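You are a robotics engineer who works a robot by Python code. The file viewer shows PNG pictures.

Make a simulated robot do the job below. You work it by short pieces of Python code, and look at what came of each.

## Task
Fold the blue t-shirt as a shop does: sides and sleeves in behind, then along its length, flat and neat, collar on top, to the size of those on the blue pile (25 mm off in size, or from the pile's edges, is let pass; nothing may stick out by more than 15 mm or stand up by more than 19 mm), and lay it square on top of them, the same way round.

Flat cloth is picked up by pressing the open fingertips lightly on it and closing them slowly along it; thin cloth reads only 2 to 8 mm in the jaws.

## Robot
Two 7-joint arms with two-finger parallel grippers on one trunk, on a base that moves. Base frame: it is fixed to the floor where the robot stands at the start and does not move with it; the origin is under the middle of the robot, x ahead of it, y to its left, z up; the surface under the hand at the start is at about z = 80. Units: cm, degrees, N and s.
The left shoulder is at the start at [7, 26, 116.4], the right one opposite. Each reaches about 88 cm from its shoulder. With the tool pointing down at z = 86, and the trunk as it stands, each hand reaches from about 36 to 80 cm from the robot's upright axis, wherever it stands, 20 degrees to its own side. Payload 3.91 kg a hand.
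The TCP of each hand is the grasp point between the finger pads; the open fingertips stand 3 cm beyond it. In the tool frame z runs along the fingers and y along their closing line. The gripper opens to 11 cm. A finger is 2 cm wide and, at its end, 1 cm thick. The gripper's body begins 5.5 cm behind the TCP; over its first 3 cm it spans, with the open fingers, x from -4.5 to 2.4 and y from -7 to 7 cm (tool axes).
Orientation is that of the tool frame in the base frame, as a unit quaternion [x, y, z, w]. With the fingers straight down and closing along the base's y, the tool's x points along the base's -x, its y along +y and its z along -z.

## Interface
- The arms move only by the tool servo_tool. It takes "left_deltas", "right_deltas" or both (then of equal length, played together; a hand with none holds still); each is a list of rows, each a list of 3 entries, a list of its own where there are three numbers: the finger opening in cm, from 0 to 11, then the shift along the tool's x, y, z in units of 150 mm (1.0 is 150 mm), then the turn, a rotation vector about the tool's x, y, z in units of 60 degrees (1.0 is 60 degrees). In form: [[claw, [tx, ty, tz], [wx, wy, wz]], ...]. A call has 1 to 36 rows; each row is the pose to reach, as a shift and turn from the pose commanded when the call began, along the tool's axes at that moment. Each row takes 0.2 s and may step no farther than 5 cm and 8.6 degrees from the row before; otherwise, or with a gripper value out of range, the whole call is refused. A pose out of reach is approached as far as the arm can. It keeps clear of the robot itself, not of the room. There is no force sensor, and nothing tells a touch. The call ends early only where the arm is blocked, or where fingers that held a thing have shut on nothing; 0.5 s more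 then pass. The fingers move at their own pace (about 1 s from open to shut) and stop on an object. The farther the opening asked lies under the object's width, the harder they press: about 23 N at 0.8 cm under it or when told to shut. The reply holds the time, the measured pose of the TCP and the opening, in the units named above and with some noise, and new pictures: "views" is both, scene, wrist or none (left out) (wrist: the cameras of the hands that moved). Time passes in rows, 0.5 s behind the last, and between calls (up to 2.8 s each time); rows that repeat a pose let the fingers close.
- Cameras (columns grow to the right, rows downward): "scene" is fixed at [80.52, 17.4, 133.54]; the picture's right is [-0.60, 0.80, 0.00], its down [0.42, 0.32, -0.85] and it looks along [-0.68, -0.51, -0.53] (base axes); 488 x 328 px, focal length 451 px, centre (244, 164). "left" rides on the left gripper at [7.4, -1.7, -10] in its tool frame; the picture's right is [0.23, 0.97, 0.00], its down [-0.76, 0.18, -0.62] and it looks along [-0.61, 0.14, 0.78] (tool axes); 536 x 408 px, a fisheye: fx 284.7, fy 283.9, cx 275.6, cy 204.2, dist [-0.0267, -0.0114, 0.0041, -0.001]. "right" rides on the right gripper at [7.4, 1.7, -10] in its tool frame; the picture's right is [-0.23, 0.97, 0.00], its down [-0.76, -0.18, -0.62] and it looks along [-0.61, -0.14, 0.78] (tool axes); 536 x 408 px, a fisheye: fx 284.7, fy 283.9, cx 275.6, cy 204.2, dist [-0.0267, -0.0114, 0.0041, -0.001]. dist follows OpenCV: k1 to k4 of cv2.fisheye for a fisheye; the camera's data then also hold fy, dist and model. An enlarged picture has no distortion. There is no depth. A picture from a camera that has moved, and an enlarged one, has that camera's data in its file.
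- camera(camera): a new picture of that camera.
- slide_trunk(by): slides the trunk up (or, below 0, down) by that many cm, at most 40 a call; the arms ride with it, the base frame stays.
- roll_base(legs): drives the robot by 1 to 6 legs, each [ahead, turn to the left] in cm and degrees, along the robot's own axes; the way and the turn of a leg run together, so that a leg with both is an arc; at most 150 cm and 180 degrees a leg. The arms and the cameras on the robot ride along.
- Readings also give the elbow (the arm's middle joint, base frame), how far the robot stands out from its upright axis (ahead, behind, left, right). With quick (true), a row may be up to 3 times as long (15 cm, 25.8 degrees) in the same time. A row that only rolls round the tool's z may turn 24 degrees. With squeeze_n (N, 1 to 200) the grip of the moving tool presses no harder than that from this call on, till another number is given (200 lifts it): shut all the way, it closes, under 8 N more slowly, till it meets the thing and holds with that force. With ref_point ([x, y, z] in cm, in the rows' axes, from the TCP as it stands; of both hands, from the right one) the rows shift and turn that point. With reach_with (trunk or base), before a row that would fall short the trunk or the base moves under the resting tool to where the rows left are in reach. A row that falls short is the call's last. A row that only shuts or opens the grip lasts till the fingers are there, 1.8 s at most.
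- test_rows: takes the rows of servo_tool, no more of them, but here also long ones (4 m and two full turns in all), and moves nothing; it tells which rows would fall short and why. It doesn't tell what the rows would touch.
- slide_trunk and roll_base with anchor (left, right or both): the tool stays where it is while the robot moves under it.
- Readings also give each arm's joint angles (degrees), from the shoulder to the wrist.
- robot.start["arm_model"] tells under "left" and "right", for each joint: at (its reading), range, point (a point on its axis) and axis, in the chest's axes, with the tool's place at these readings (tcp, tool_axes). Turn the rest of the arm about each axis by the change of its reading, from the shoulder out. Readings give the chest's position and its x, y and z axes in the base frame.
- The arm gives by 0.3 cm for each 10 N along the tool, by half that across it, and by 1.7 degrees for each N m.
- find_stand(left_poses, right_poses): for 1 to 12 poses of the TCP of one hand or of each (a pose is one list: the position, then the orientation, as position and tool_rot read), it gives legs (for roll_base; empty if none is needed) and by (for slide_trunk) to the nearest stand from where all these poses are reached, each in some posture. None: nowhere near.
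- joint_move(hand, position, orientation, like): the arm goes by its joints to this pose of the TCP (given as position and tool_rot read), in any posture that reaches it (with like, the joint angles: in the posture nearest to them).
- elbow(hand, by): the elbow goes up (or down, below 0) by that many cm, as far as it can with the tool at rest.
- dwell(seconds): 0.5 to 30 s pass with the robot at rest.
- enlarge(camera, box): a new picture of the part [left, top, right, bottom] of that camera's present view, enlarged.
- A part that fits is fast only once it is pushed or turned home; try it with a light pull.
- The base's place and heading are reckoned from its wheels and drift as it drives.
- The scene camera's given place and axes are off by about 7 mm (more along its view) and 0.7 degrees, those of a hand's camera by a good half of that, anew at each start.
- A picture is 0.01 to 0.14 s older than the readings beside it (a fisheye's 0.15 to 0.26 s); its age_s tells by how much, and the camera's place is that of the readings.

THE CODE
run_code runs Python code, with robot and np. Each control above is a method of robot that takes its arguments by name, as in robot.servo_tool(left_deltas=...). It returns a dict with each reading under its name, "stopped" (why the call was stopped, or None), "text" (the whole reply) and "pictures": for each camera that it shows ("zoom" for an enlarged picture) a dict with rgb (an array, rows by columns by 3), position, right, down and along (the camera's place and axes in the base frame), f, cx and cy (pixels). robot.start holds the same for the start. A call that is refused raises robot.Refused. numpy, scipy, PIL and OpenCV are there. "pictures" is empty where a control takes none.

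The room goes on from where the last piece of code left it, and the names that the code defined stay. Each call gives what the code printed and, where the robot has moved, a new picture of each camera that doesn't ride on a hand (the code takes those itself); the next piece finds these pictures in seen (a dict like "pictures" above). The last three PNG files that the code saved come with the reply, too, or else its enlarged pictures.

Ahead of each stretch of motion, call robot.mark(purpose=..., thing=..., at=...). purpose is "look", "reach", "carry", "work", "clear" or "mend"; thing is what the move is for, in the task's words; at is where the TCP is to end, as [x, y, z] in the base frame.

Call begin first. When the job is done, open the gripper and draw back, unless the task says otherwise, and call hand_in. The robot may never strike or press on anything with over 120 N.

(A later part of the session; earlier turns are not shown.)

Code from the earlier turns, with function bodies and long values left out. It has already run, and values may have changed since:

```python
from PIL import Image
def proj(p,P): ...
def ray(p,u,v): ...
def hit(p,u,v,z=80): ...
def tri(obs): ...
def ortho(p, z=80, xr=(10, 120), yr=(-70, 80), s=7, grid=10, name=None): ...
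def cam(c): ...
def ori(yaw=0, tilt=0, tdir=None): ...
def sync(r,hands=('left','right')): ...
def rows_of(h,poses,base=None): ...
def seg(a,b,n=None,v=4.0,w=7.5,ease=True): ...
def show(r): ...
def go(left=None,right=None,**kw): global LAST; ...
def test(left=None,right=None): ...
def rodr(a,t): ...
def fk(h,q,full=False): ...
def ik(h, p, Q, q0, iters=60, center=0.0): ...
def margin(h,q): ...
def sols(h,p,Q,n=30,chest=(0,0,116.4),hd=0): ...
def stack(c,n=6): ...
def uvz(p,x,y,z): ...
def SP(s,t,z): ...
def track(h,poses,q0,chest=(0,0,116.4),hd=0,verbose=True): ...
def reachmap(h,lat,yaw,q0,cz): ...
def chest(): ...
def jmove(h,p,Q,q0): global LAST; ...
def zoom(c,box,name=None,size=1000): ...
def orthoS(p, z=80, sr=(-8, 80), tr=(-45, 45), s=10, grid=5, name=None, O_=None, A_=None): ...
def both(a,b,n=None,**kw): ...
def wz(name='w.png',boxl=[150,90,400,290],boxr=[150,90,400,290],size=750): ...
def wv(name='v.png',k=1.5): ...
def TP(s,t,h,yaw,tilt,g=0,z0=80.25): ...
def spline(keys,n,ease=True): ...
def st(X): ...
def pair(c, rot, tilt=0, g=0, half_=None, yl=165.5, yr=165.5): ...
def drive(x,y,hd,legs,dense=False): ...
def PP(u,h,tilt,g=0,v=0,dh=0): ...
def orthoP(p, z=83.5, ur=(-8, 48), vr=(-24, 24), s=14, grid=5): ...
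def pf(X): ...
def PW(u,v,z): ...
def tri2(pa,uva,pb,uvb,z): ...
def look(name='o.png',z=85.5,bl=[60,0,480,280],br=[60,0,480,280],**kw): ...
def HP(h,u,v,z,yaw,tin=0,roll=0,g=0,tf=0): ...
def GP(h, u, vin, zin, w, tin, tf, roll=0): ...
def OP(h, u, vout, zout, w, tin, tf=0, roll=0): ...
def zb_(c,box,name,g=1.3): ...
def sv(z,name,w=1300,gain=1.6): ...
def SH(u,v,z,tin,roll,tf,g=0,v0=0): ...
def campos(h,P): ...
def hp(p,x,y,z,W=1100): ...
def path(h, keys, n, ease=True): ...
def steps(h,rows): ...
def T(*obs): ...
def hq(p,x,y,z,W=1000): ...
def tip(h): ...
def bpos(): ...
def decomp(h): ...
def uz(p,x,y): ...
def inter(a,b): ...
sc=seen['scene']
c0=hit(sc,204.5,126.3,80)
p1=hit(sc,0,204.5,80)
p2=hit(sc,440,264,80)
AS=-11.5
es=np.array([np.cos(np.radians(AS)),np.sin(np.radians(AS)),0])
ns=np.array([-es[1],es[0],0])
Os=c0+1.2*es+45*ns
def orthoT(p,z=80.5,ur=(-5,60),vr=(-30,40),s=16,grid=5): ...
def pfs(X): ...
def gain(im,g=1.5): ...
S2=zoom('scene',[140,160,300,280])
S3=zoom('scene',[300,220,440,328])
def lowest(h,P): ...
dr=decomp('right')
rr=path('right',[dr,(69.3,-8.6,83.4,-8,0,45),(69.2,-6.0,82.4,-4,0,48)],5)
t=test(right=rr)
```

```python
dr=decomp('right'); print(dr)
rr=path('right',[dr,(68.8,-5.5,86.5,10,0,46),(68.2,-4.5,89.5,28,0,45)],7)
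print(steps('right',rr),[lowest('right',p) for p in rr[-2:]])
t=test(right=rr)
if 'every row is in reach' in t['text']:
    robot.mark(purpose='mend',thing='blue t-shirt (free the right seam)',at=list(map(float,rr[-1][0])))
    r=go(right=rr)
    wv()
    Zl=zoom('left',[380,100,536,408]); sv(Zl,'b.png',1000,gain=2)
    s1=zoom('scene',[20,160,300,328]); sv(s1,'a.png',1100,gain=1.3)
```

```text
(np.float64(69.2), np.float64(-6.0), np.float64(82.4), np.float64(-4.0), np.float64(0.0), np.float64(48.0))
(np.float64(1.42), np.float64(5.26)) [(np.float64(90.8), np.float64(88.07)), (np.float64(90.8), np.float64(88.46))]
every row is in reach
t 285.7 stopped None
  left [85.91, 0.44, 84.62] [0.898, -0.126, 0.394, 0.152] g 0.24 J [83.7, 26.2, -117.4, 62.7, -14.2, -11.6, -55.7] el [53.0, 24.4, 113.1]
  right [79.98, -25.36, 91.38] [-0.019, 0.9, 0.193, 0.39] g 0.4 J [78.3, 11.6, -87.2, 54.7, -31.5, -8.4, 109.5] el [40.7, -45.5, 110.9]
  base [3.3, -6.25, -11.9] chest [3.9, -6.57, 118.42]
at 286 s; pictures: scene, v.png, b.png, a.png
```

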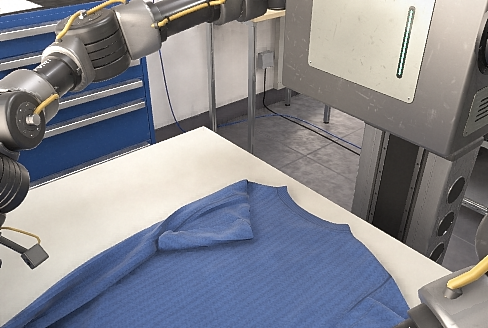

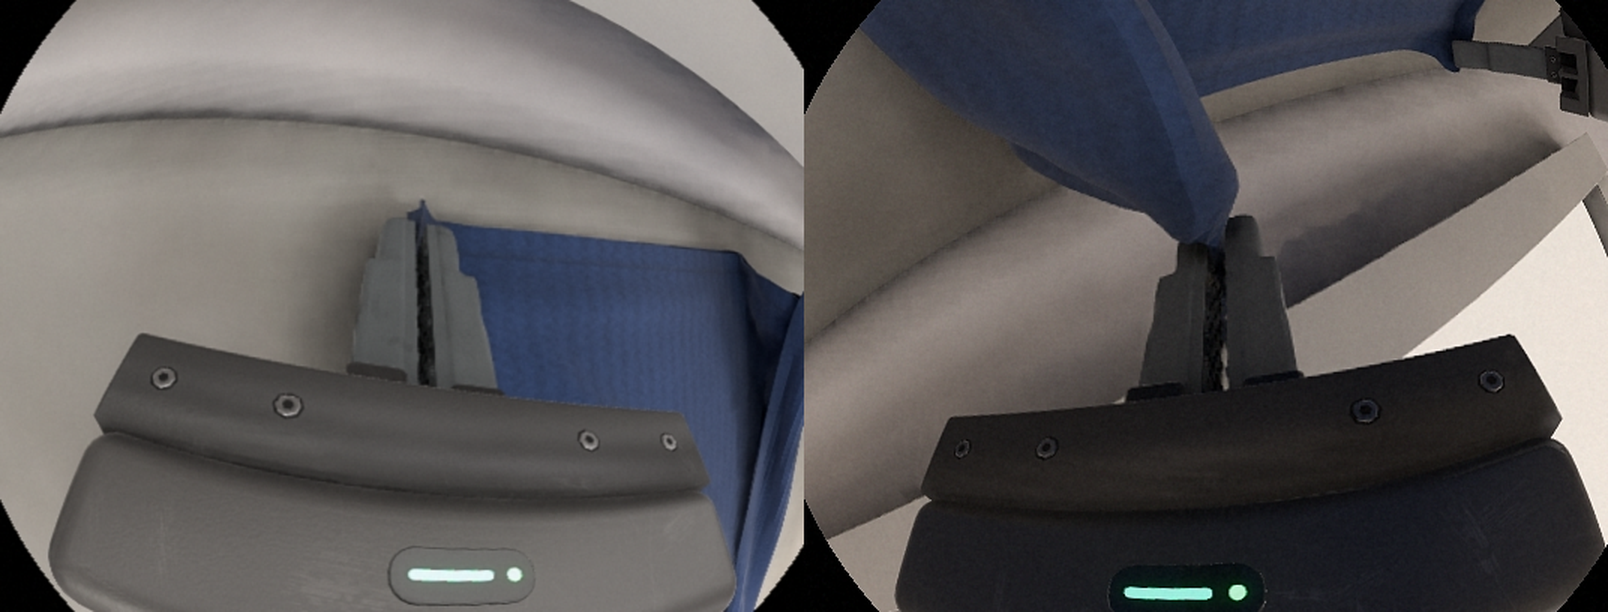

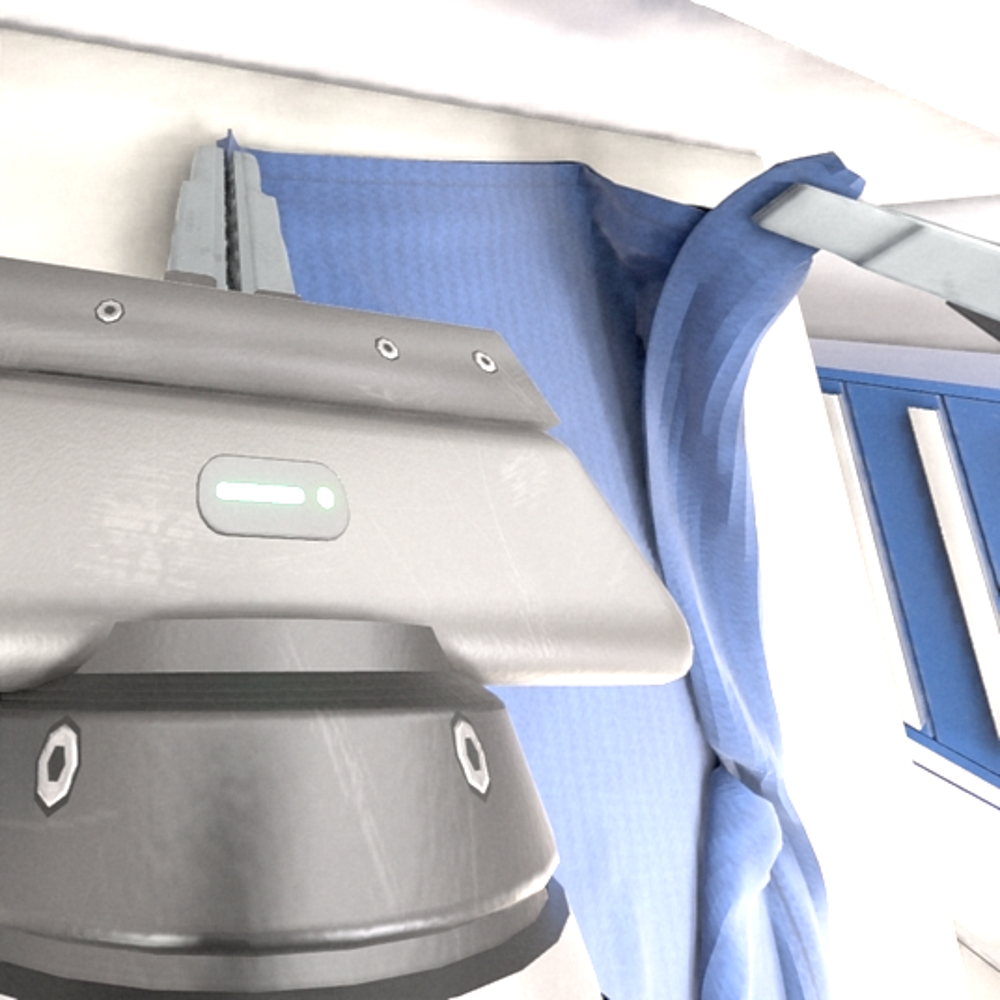

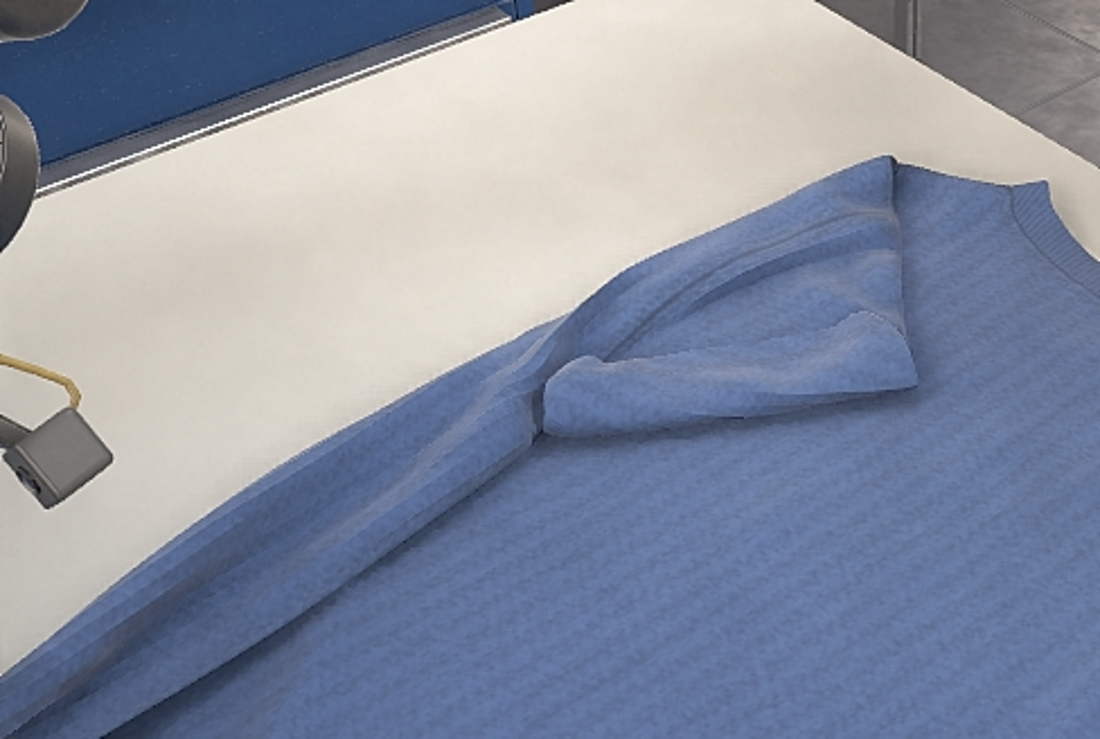

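```python
dr=decomp('right'); print(dr)
rr=path('right',[dr,(68.8,-5.3,85.8,28,0,46),(69.3,-7.5,83.5,26,0,46),(69.6,-9.6,82.5,24,0,46)],7)
print(steps('right',rr),[lowest('right',p) for p in rr[-2:]])
t=test(right=rr)
if 'every row is in reach' in t['text']:
    robot.mark(purpose='work',thing='blue t-shirt (fold the right side in at the hem)',at=list(map(float,rr[-1][0])))
    r=go(right=rr)
    Zl=zoom('left',[380,100,536,408]); sv(Zl,'b.png',1000,gain=2)
    Zr=zoom('right',[40,0,400,220])
    Image.fromarray(np.hstack([gain(orthoP(Z,z=81.2,ur=(30,78),vr=(-28,10),s=18),1.7) for Z in (Zl,Zr)])).save('o.png')
    s1=zoom('scene',[20,160,300,328]); sv(s1,'a.png',1100,gain=1.3)
```

```text
(np.float64(68.2), np.float64(-4.5), np.float64(89.5), np.float64(28.0), np.float64(-0.0), np.float64(45.0))
(np.float64(1.5), np.float64(1.2)) [(np.float64(84.5), np.float64(81.89)), (np.float64(84.2), np.float64(81.5))]
every row is in reach
t 287.6 stopped None
  left [85.9, 0.46, 84.62] [0.898, -0.126, 0.394, 0.152] g 0.24 J [83.7, 26.2, -117.4, 62.7, -14.2, -11.6, -55.7] el [53.0, 24.4, 113.1]
  right [80.52, -30.39, 84.44] [-0.008, 0.904, 0.159, 0.398] g 0.4 J [72.5, 11.4, -88.6, 45.6, -25.3, -5.8, 102.2] el [39.8, -45.1, 107.2]
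  base [3.3, -6.25, -11.9] chest [3.89, -6.56, 118.42]
at 288 s; pictures: scene, b.png, o.png, a.png
```

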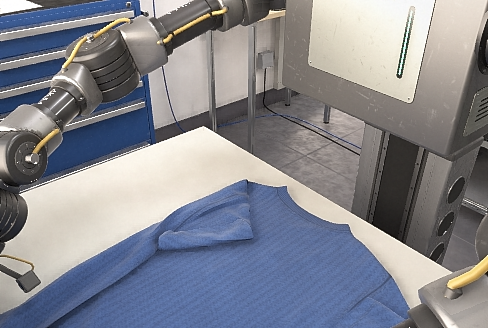

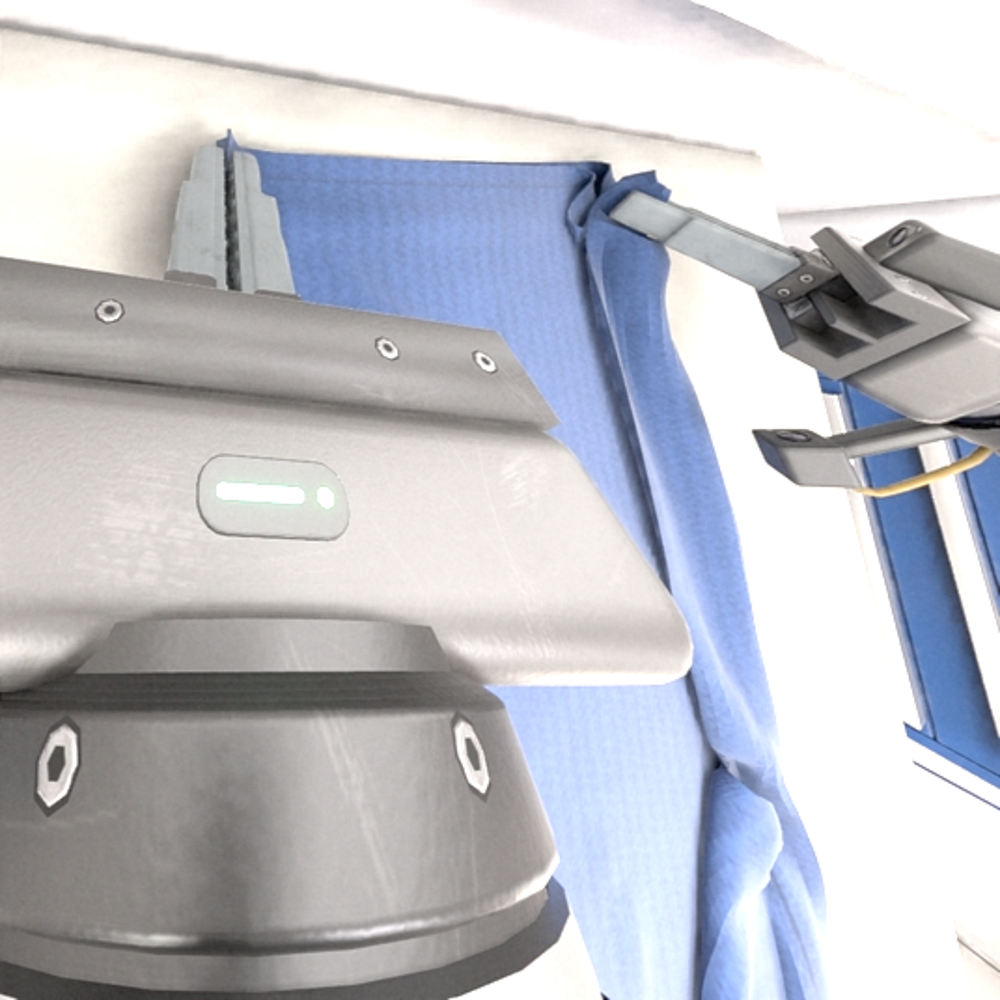

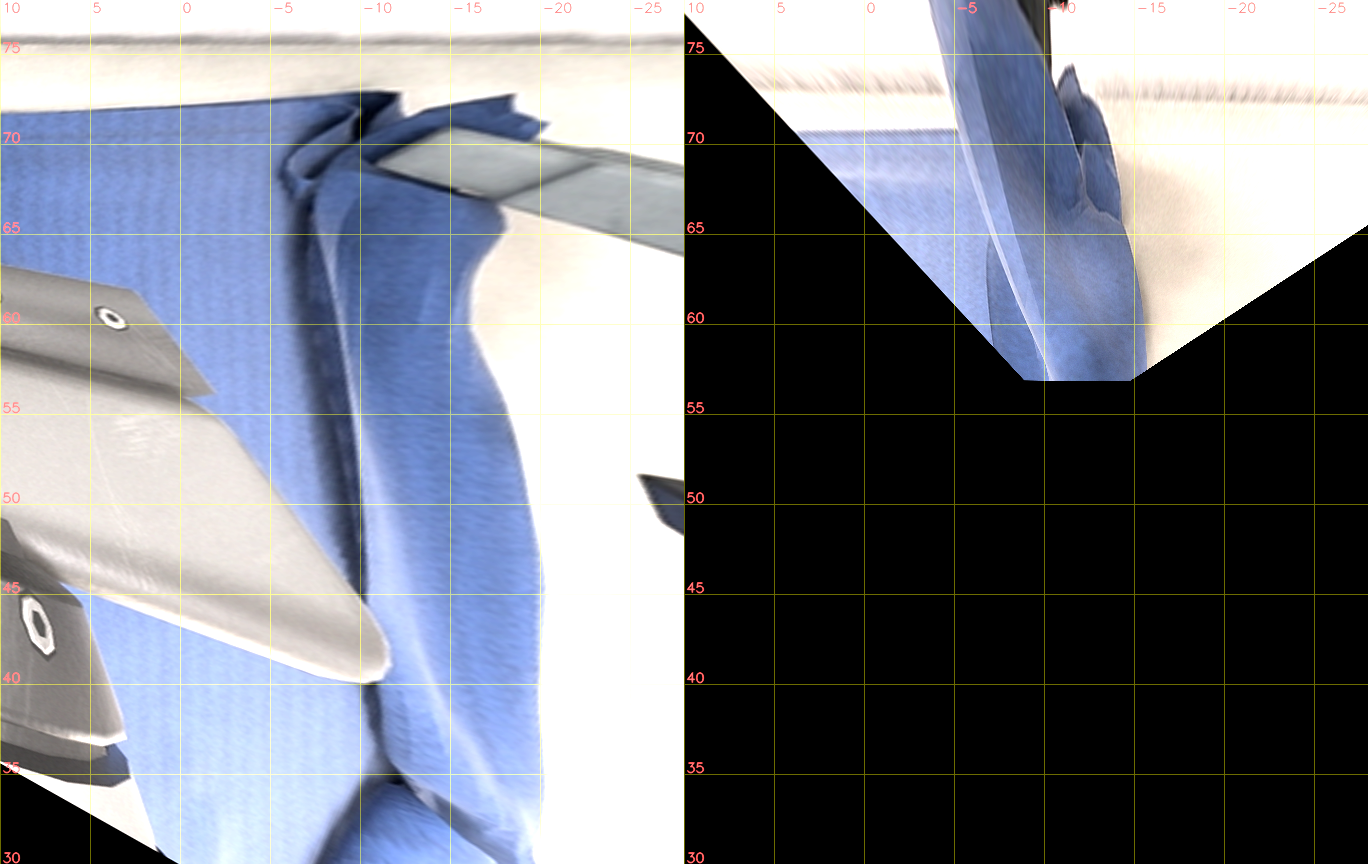

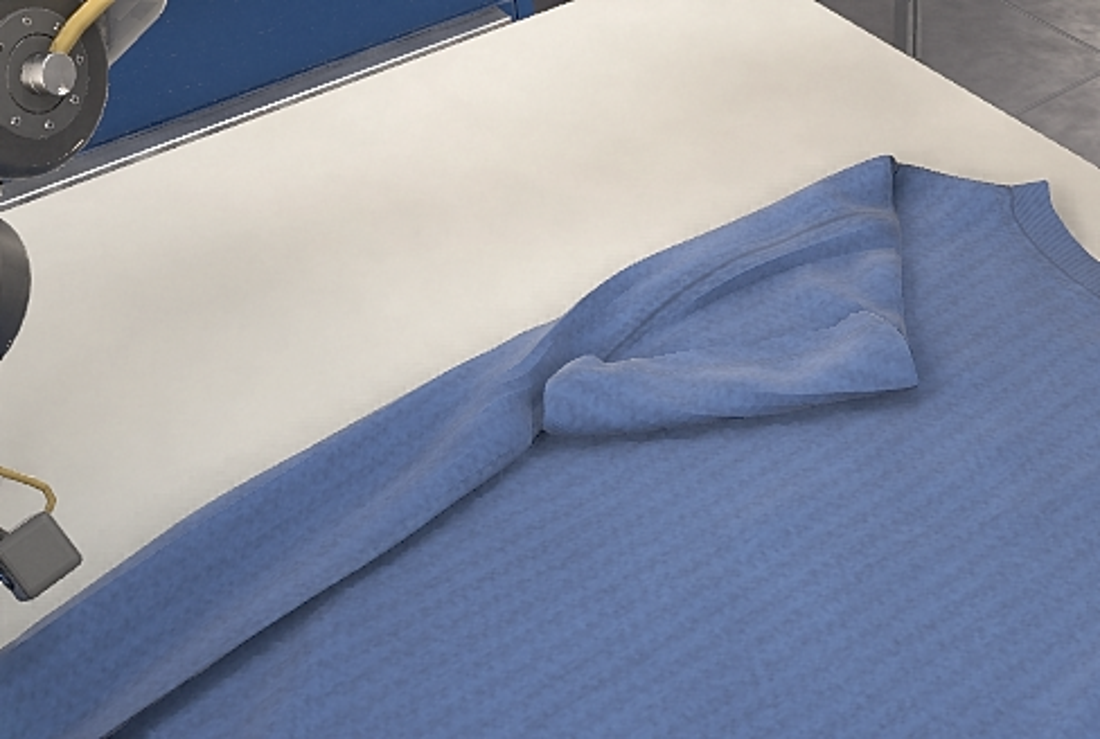

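```python
dr=decomp('right'); print(dr)
rr=path('right',[dr+(0,),(69.9,-9.8,81.7,8,0,46,0)],4)
rr+=path('right',[(69.9,-9.8,81.7,8,0,46,0),(69.9,-9.8,81.6,2,0,46,3),(69.9,-9.8,81.6,0,0,46,7.5)],5,ease=False)
rr+=[rr[-1]]
rr+=path('right',[(69.9,-9.8,81.6,0,0,46,7.5),(68.5,-10.3,85,2,0,44,7.5),(62,-13,93,6,0,30,7.5)],7)
print(steps('right',rr),[lowest('right',p)[1] for p in rr[2:11]])
t=test(right=rr)
if 'every row is in reach' in t['text']:
    r=go(right=rr)
    Zl=zoom('left',[380,100,536,408]); sv(Zl,'b.png',1000,gain=2)
    Zr=zoom('right',[100,0,440,240]); sv(Zr,'a.png',1000,gain=2)
    Image.fromarray(np.hstack([gain(orthoP(Z,z=81.2,ur=(30,78),vr=(-28,10),s=18),1.7) for Z in (Zl,Zr)])).save('o.png')
```

```text
(np.float64(69.6), np.float64(-9.6), np.float64(82.5), np.float64(24.0), np.float64(-0.0), np.float64(46.0))
(np.float64(2.36), np.float64(4.45)) [np.float64(81.02), np.float64(80.88), np.float64(80.85), np.float64(80.82), np.float64(80.81), np.float64(80.83), np.float64(80.88), np.float64(80.88), np.float64(82.42)]
every row is in reach
t 292.2 stopped None
  left [85.91, 0.45, 84.62] [0.898, -0.126, 0.394, 0.152] g 0.24 J [83.7, 26.2, -117.4, 62.7, -14.2, -11.6, -55.7] el [53.0, 24.4, 113.1]
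  right [72.98, -31.71, 95.64] [0.066, 0.962, 0.03, 0.263] g 7.46 J [85.6, 13.3, -78.2, 63.3, -70.6, -25.1, 128.2] el [41.0, -46.7, 116.2]
  base [3.3, -6.25, -11.9] chest [3.9, -6.57, 118.42]
at 292 s; pictures: scene, b.png, a.png, o.png
```

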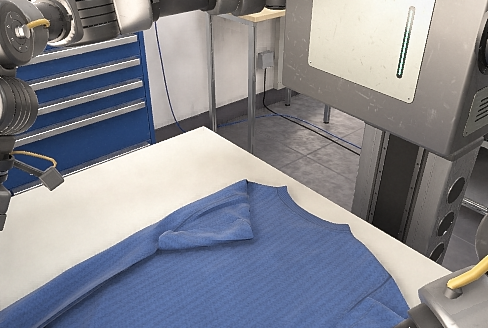

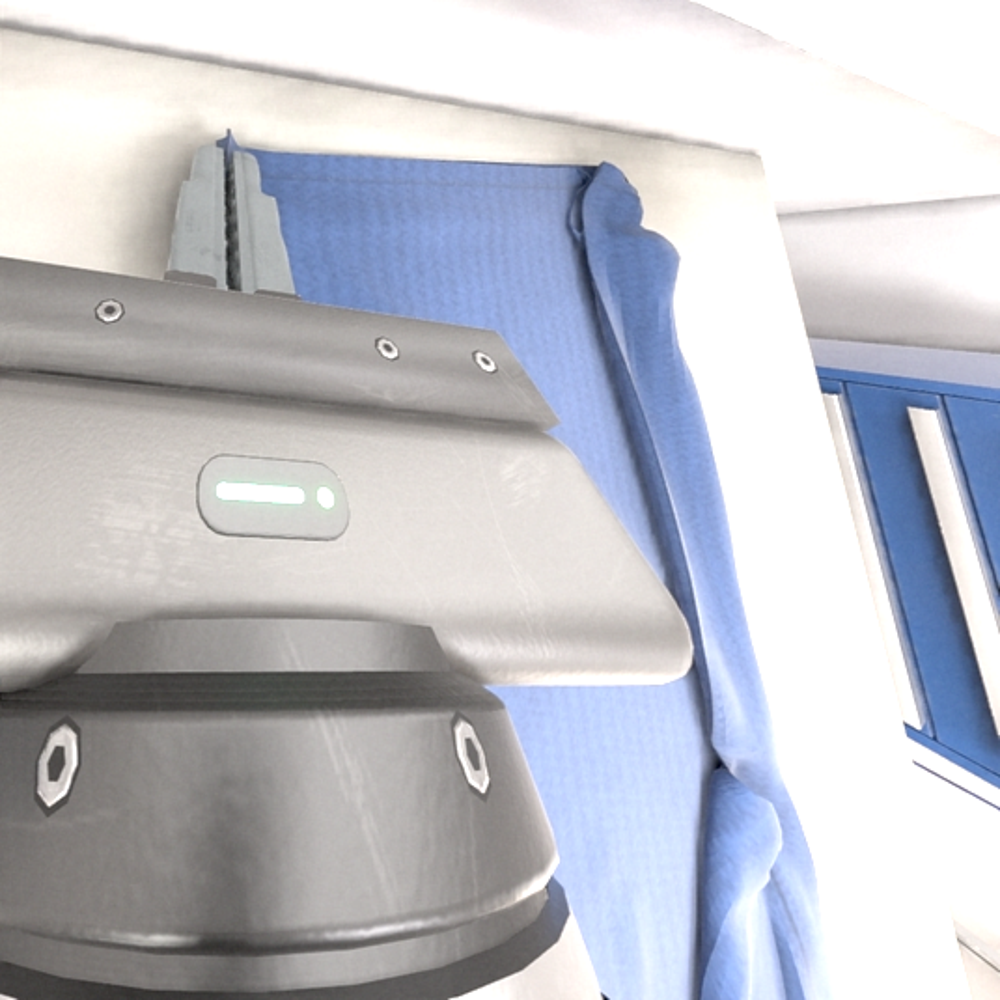

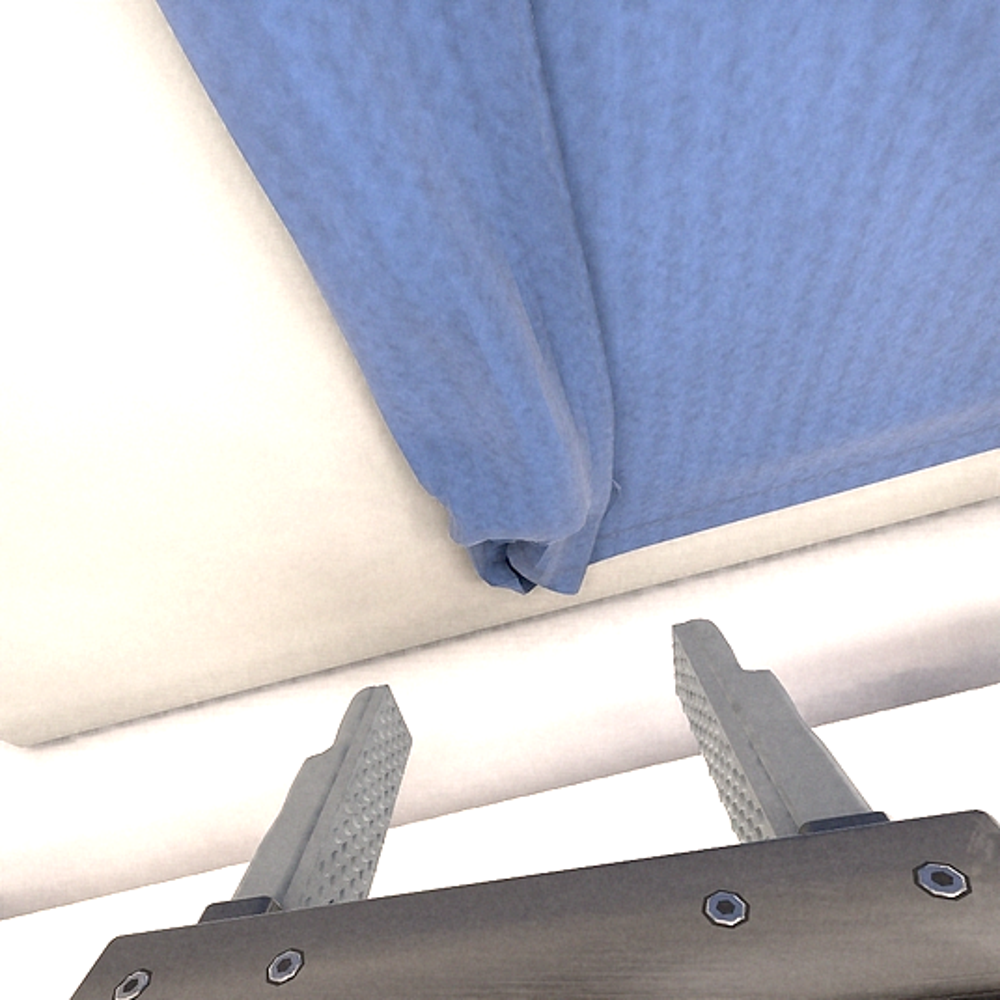

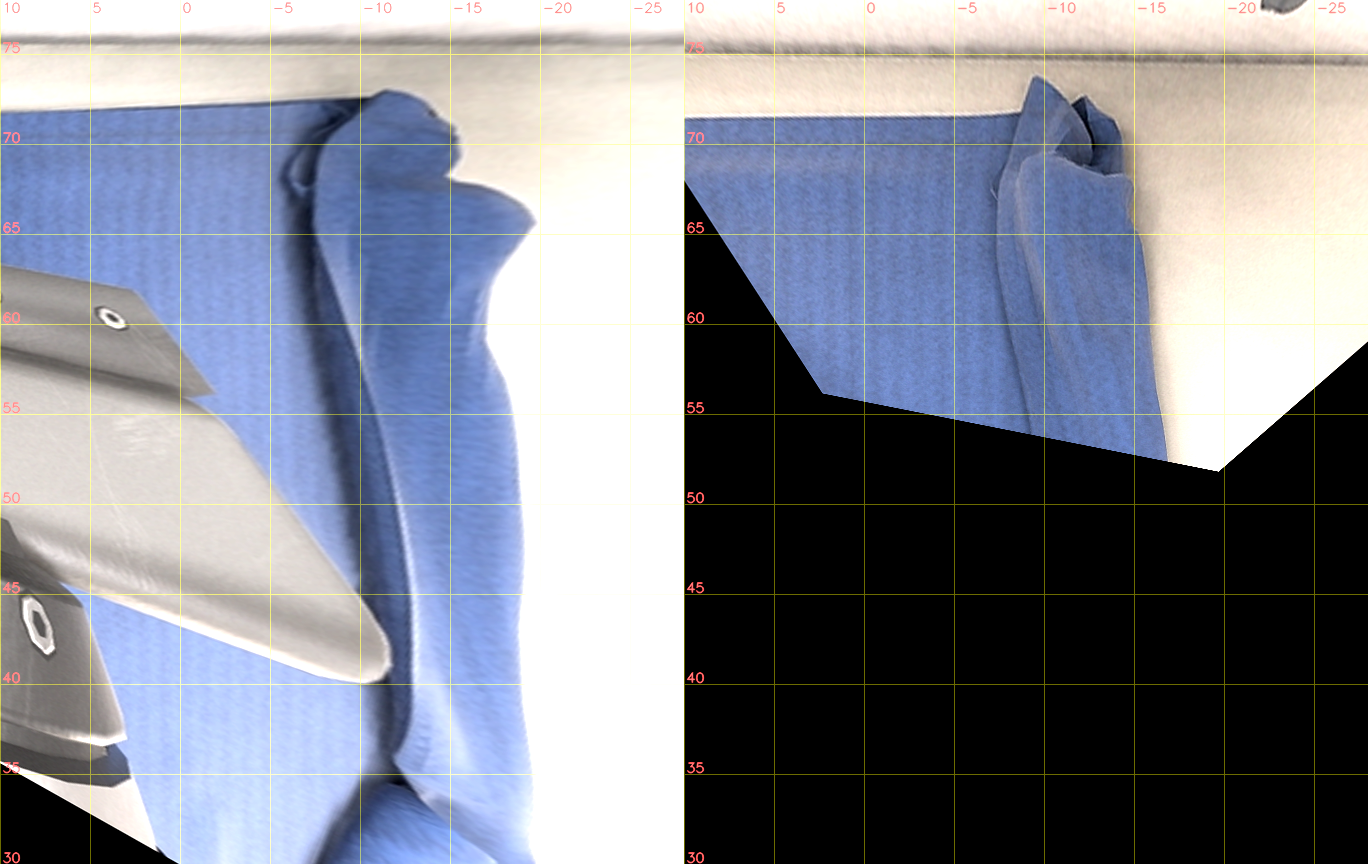

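```python
C1=zoom('right',[235,125,330,220]); sv(C1,'a.png',1000,gain=2.2)
C2=zoom('left',[455,150,536,231]); sv(C2,'b.png',1000,gain=2.2)
print(T((Zr,580,594,1000),(Zl,607,162,1000)),T((Zr,615,485,1000),(Zl,573,232,1000)))
```

```text
(array([72.5, -9.4, 82.3]), array([[-0. , -0.6],
       [ 0.4, -0.3]])) (array([67.6, -7.1, 80.8]), array([[-0. ,  0.1],
       [-0. ,  0. ]]))
at 292 s; pictures: a.png, b.png
```

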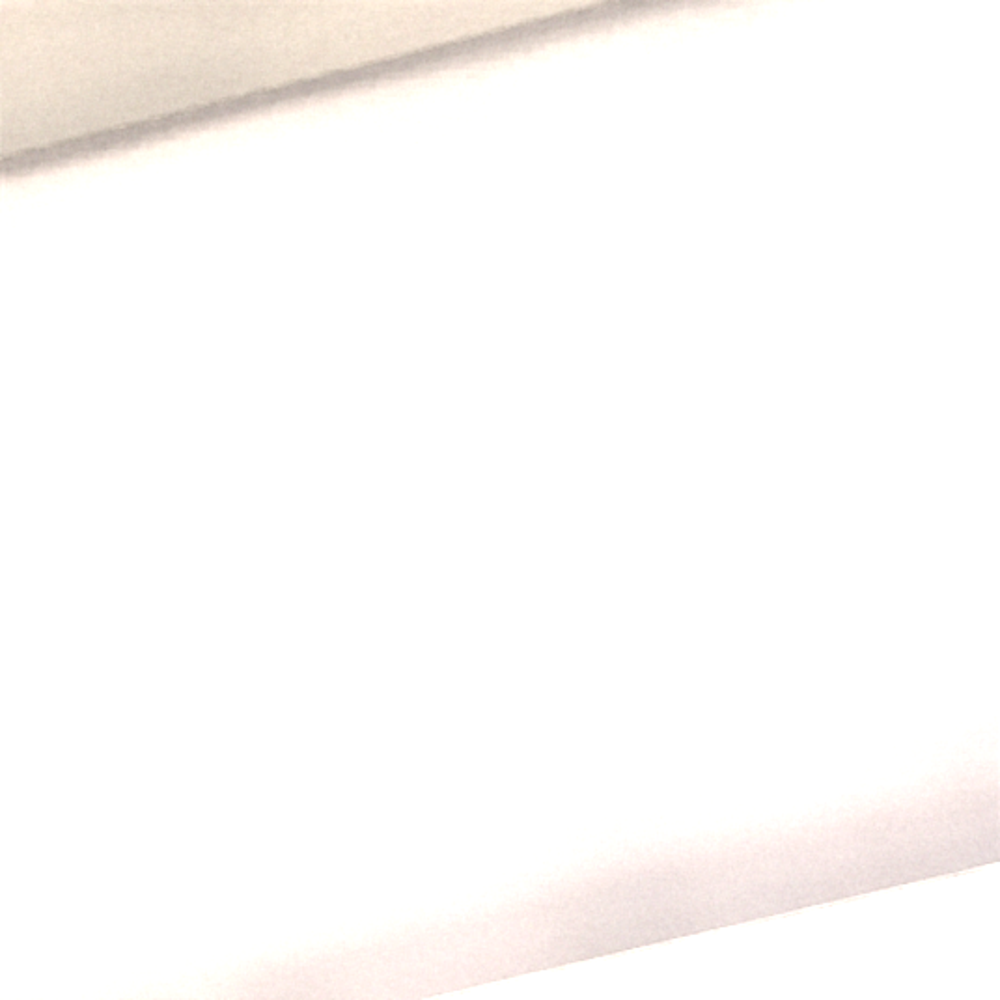

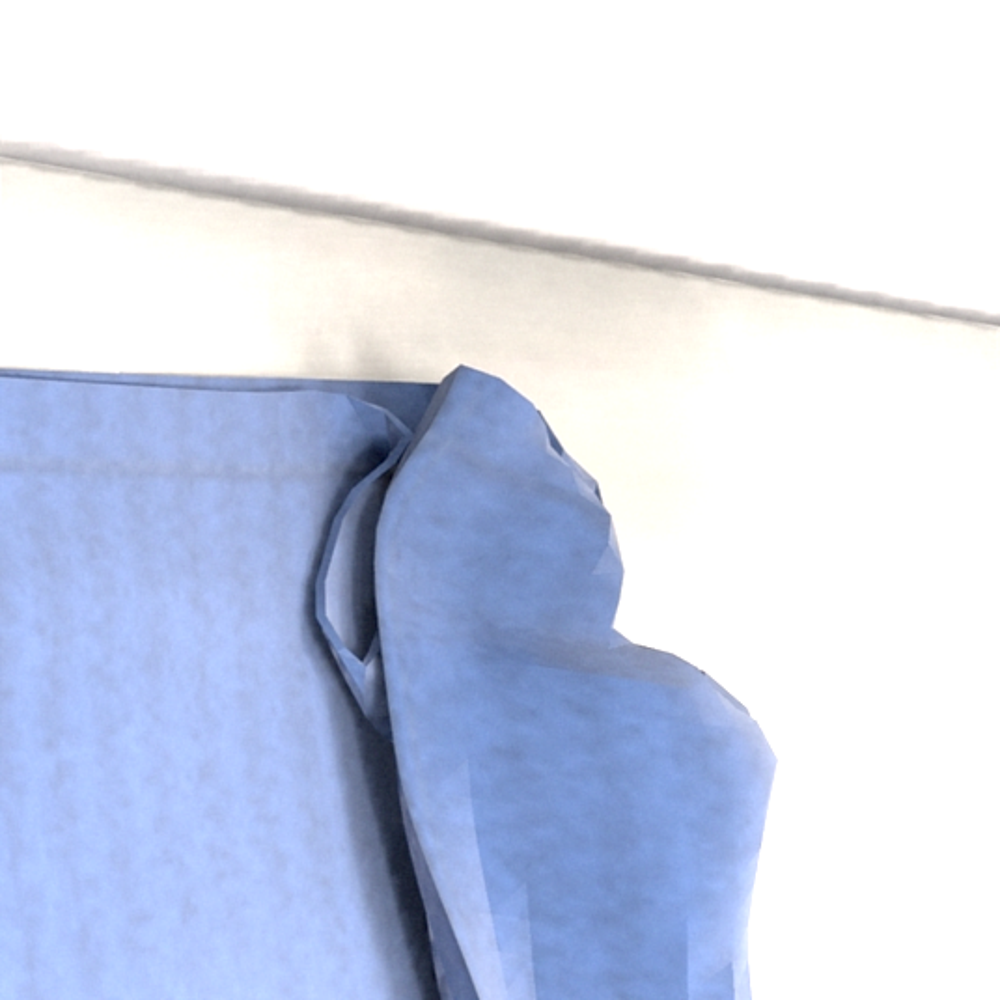

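```python
dr=decomp('right'); print(dr)
rr=path('right',[dr+(7.5,),(68,-10.6,87,2,0,42,3),(70.5,-10.0,83.2,0,0,46,0),(70.6,-10.0,81.35,0,0,46,0)],9)
rr+=path('right',[(70.6,-10.0,81.35,0,0,46,0),(70.7,-16,81.2,0,0,46,0),(70.8,-22,81.05,0,0,46,0),(70.8,-26.3,81.0,0,0,46,0)],10)
print(steps('right',rr),[float(lowest('right',p)[1]) for p in rr[7:]])
t=test(right=rr)
if 'every row is in reach' in t['text']:
    robot.mark(purpose='mend',thing='blue t-shirt (stroke the right hem corner flat)',at=list(map(float,rr[-1][0])))
    r=go(right=rr)
    print('lag',np.array(r['right_position'])-rr[-1][0])
    Zl=zoom('left',[380,100,536,408]); sv(Zl,'b.png',1000,gain=2)
    Zr=zoom('right',[140,0,460,240]); sv(Zr,'a.png',1000,gain=2)
    Image.fromarray(np.hstack([gain(orthoP(Z,z=80.7,ur=(30,78),vr=(-34,4),s=18),1.7) for Z in (Zl,Zr)])).save('o.png')
```

```text
(np.float64(62.0), np.float64(-13.0), np.float64(93.0), np.float64(6.0), np.float64(0.0), np.float64(30.0))
(np.float64(1.99), np.float64(2.65)) [82.0, 80.63, 80.6, 80.56, 80.52, 80.47, 80.42, 80.37, 80.33, 80.31, 80.29, 80.28]
every row is in reach
t 296.7 stopped None
  left [85.91, 0.46, 84.62] [0.898, -0.126, 0.394, 0.152] g 0.24 J [83.6, 26.2, -117.4, 62.7, -14.2, -11.6, -55.7] el [53.0, 24.4, 113.1]
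  right [78.97, -45.8, 83.15] [0.074, 0.917, -0.031, 0.39] g 0.0 J [74.9, 18.7, -94.3, 47.5, -29.5, -21.7, 105.6] el [38.3, -49.6, 108.7]
  base [3.3, -6.25, -11.9] chest [3.9, -6.56, 118.48]
lag [-0.08 -0.06  0.07]
at 297 s; pictures: scene, b.png, a.png, o.png
```

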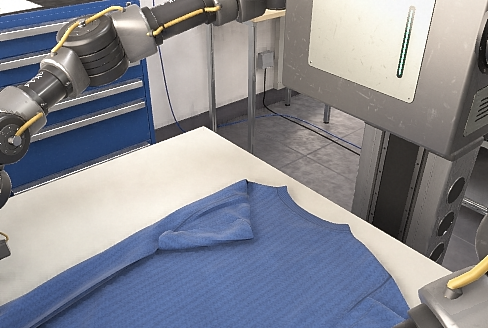

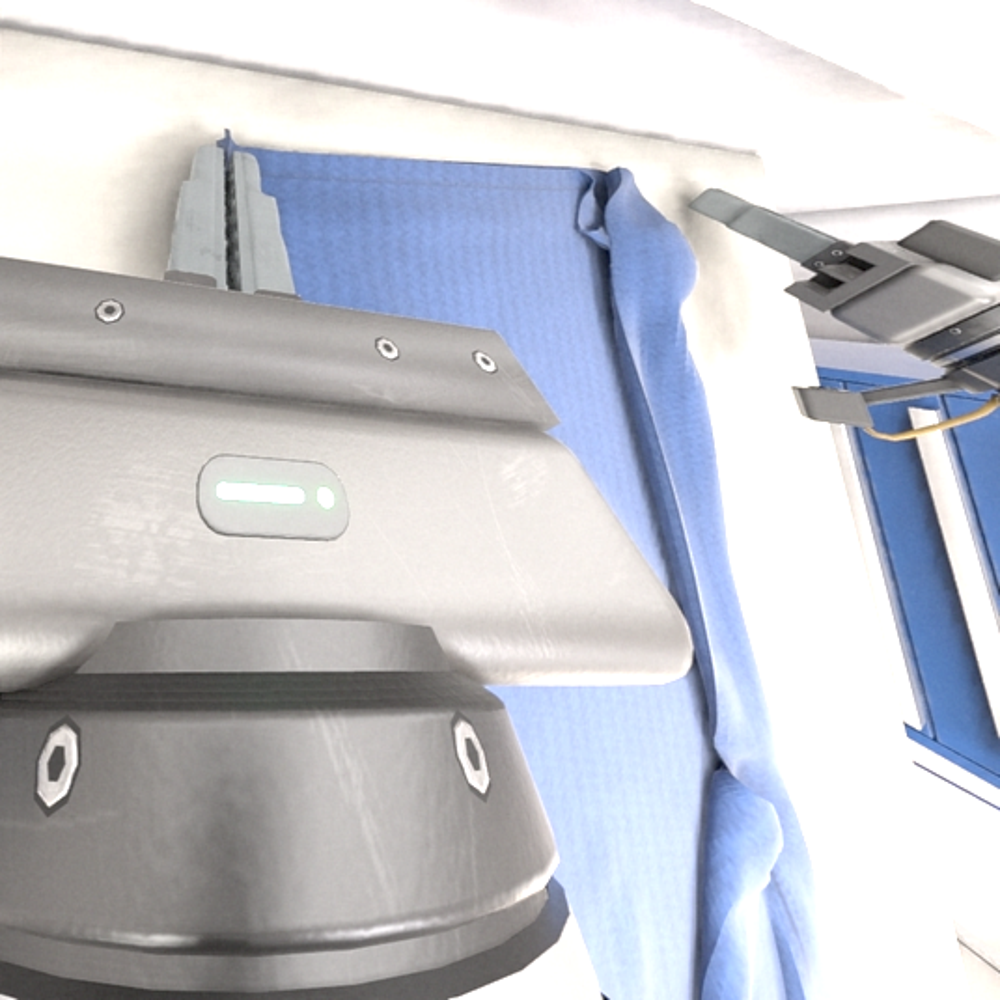

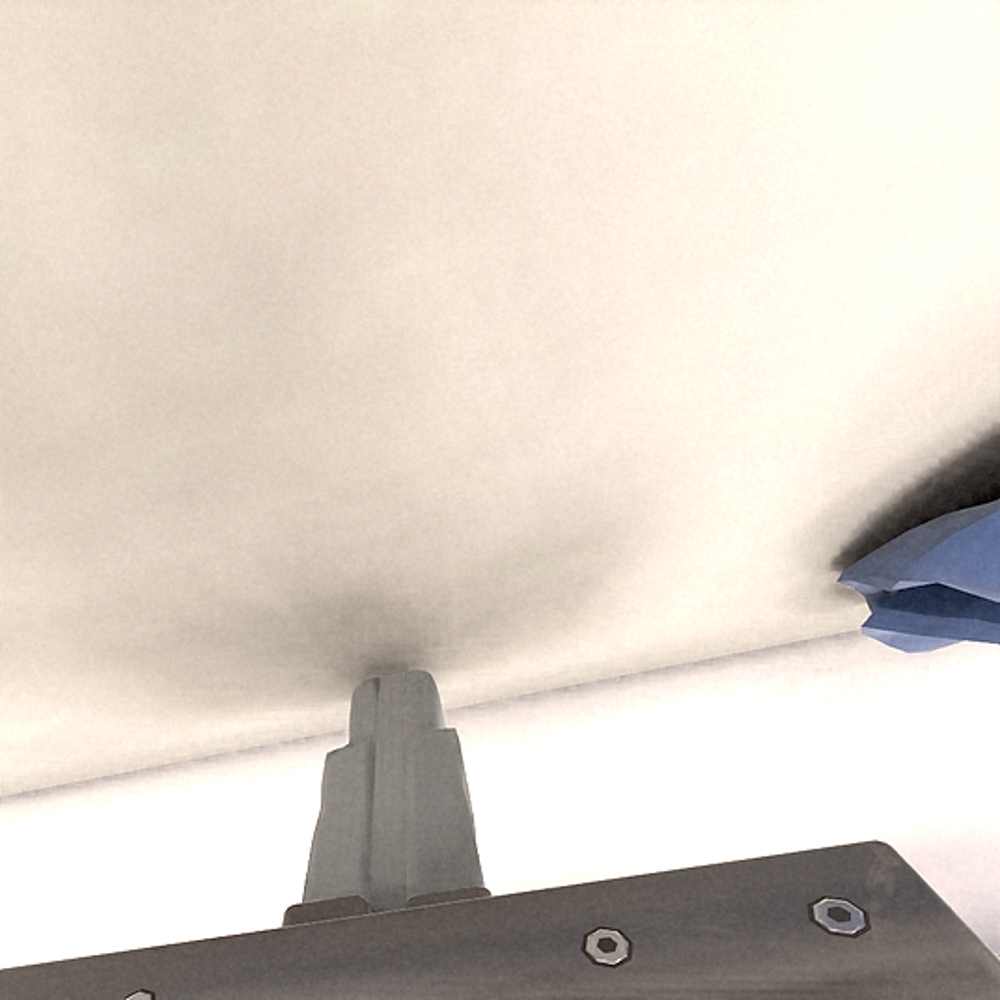

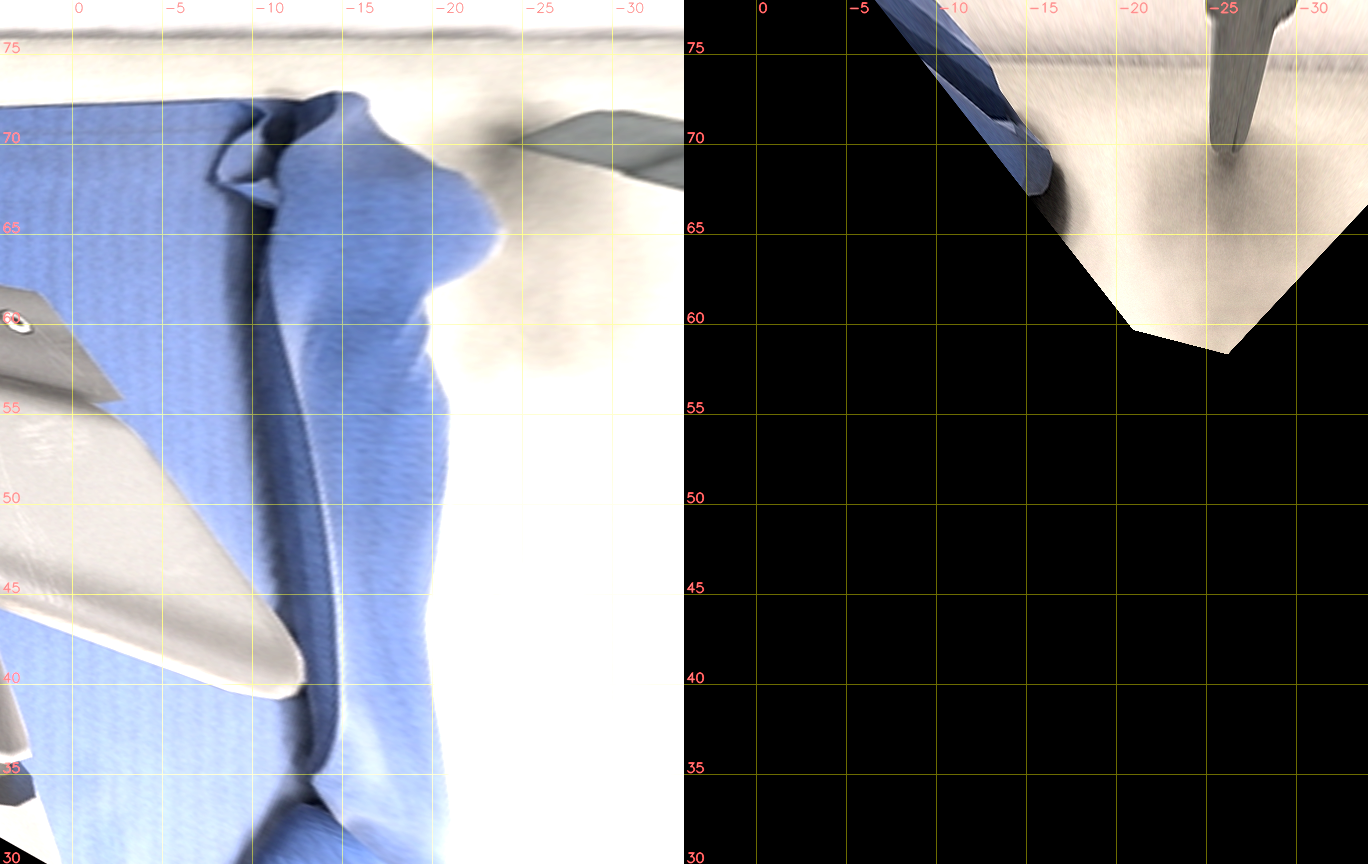

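```python
dr=decomp('right'); print(dr)
rr=path('right',[dr+(0,),(70,-23,85,2,0,42,2),(69,-14,88,4,0,34,4)],7)
t=test(right=rr)
if 'every row is in reach' in t['text']:
    robot.mark(purpose='mend',thing='blue t-shirt (take the right hem corner again)',at=list(map(float,rr[-1][0])))
    r=go(right=rr)
    Zr=zoom('right',[210,40,370,200]); sv(Zr,'a.png',1100,gain=2.2)
    Zl=zoom('left',[460,150,536,226]); sv(Zl,'b.png',1100,gain=2.2)
    Zr2=zoom('right',[140,0,460,240])
    Image.fromarray(gain(orthoP(Zr2,z=81.5,ur=(55,77),vr=(-22,0),s=40,grid=2),1.7)).save('o.png')
```

```text
(np.float64(70.8), np.float64(-26.3), np.float64(81.0), np.float64(-0.0), np.float64(0.0), np.float64(46.0))
every row is in reach
t 298.7 stopped None
  left [85.91, 0.44, 84.63] [0.898, -0.126, 0.394, 0.152] g 0.24 J [83.5, 26.2, -117.4, 62.6, -14.1, -11.6, -55.7] el [53.0, 24.3, 113.2]
  right [79.65, -33.64, 90.57] [0.069, 0.954, 0.009, 0.293] g 4.1 J [83.8, 3.7, -87.4, 36.1, -53.6, -17.1, 112.0] el [42.5, -40.5, 114.6]
  base [3.3, -6.25, -11.9] chest [3.89, -6.57, 118.54]
at 299 s; pictures: scene, a.png, b.png, o.png
```

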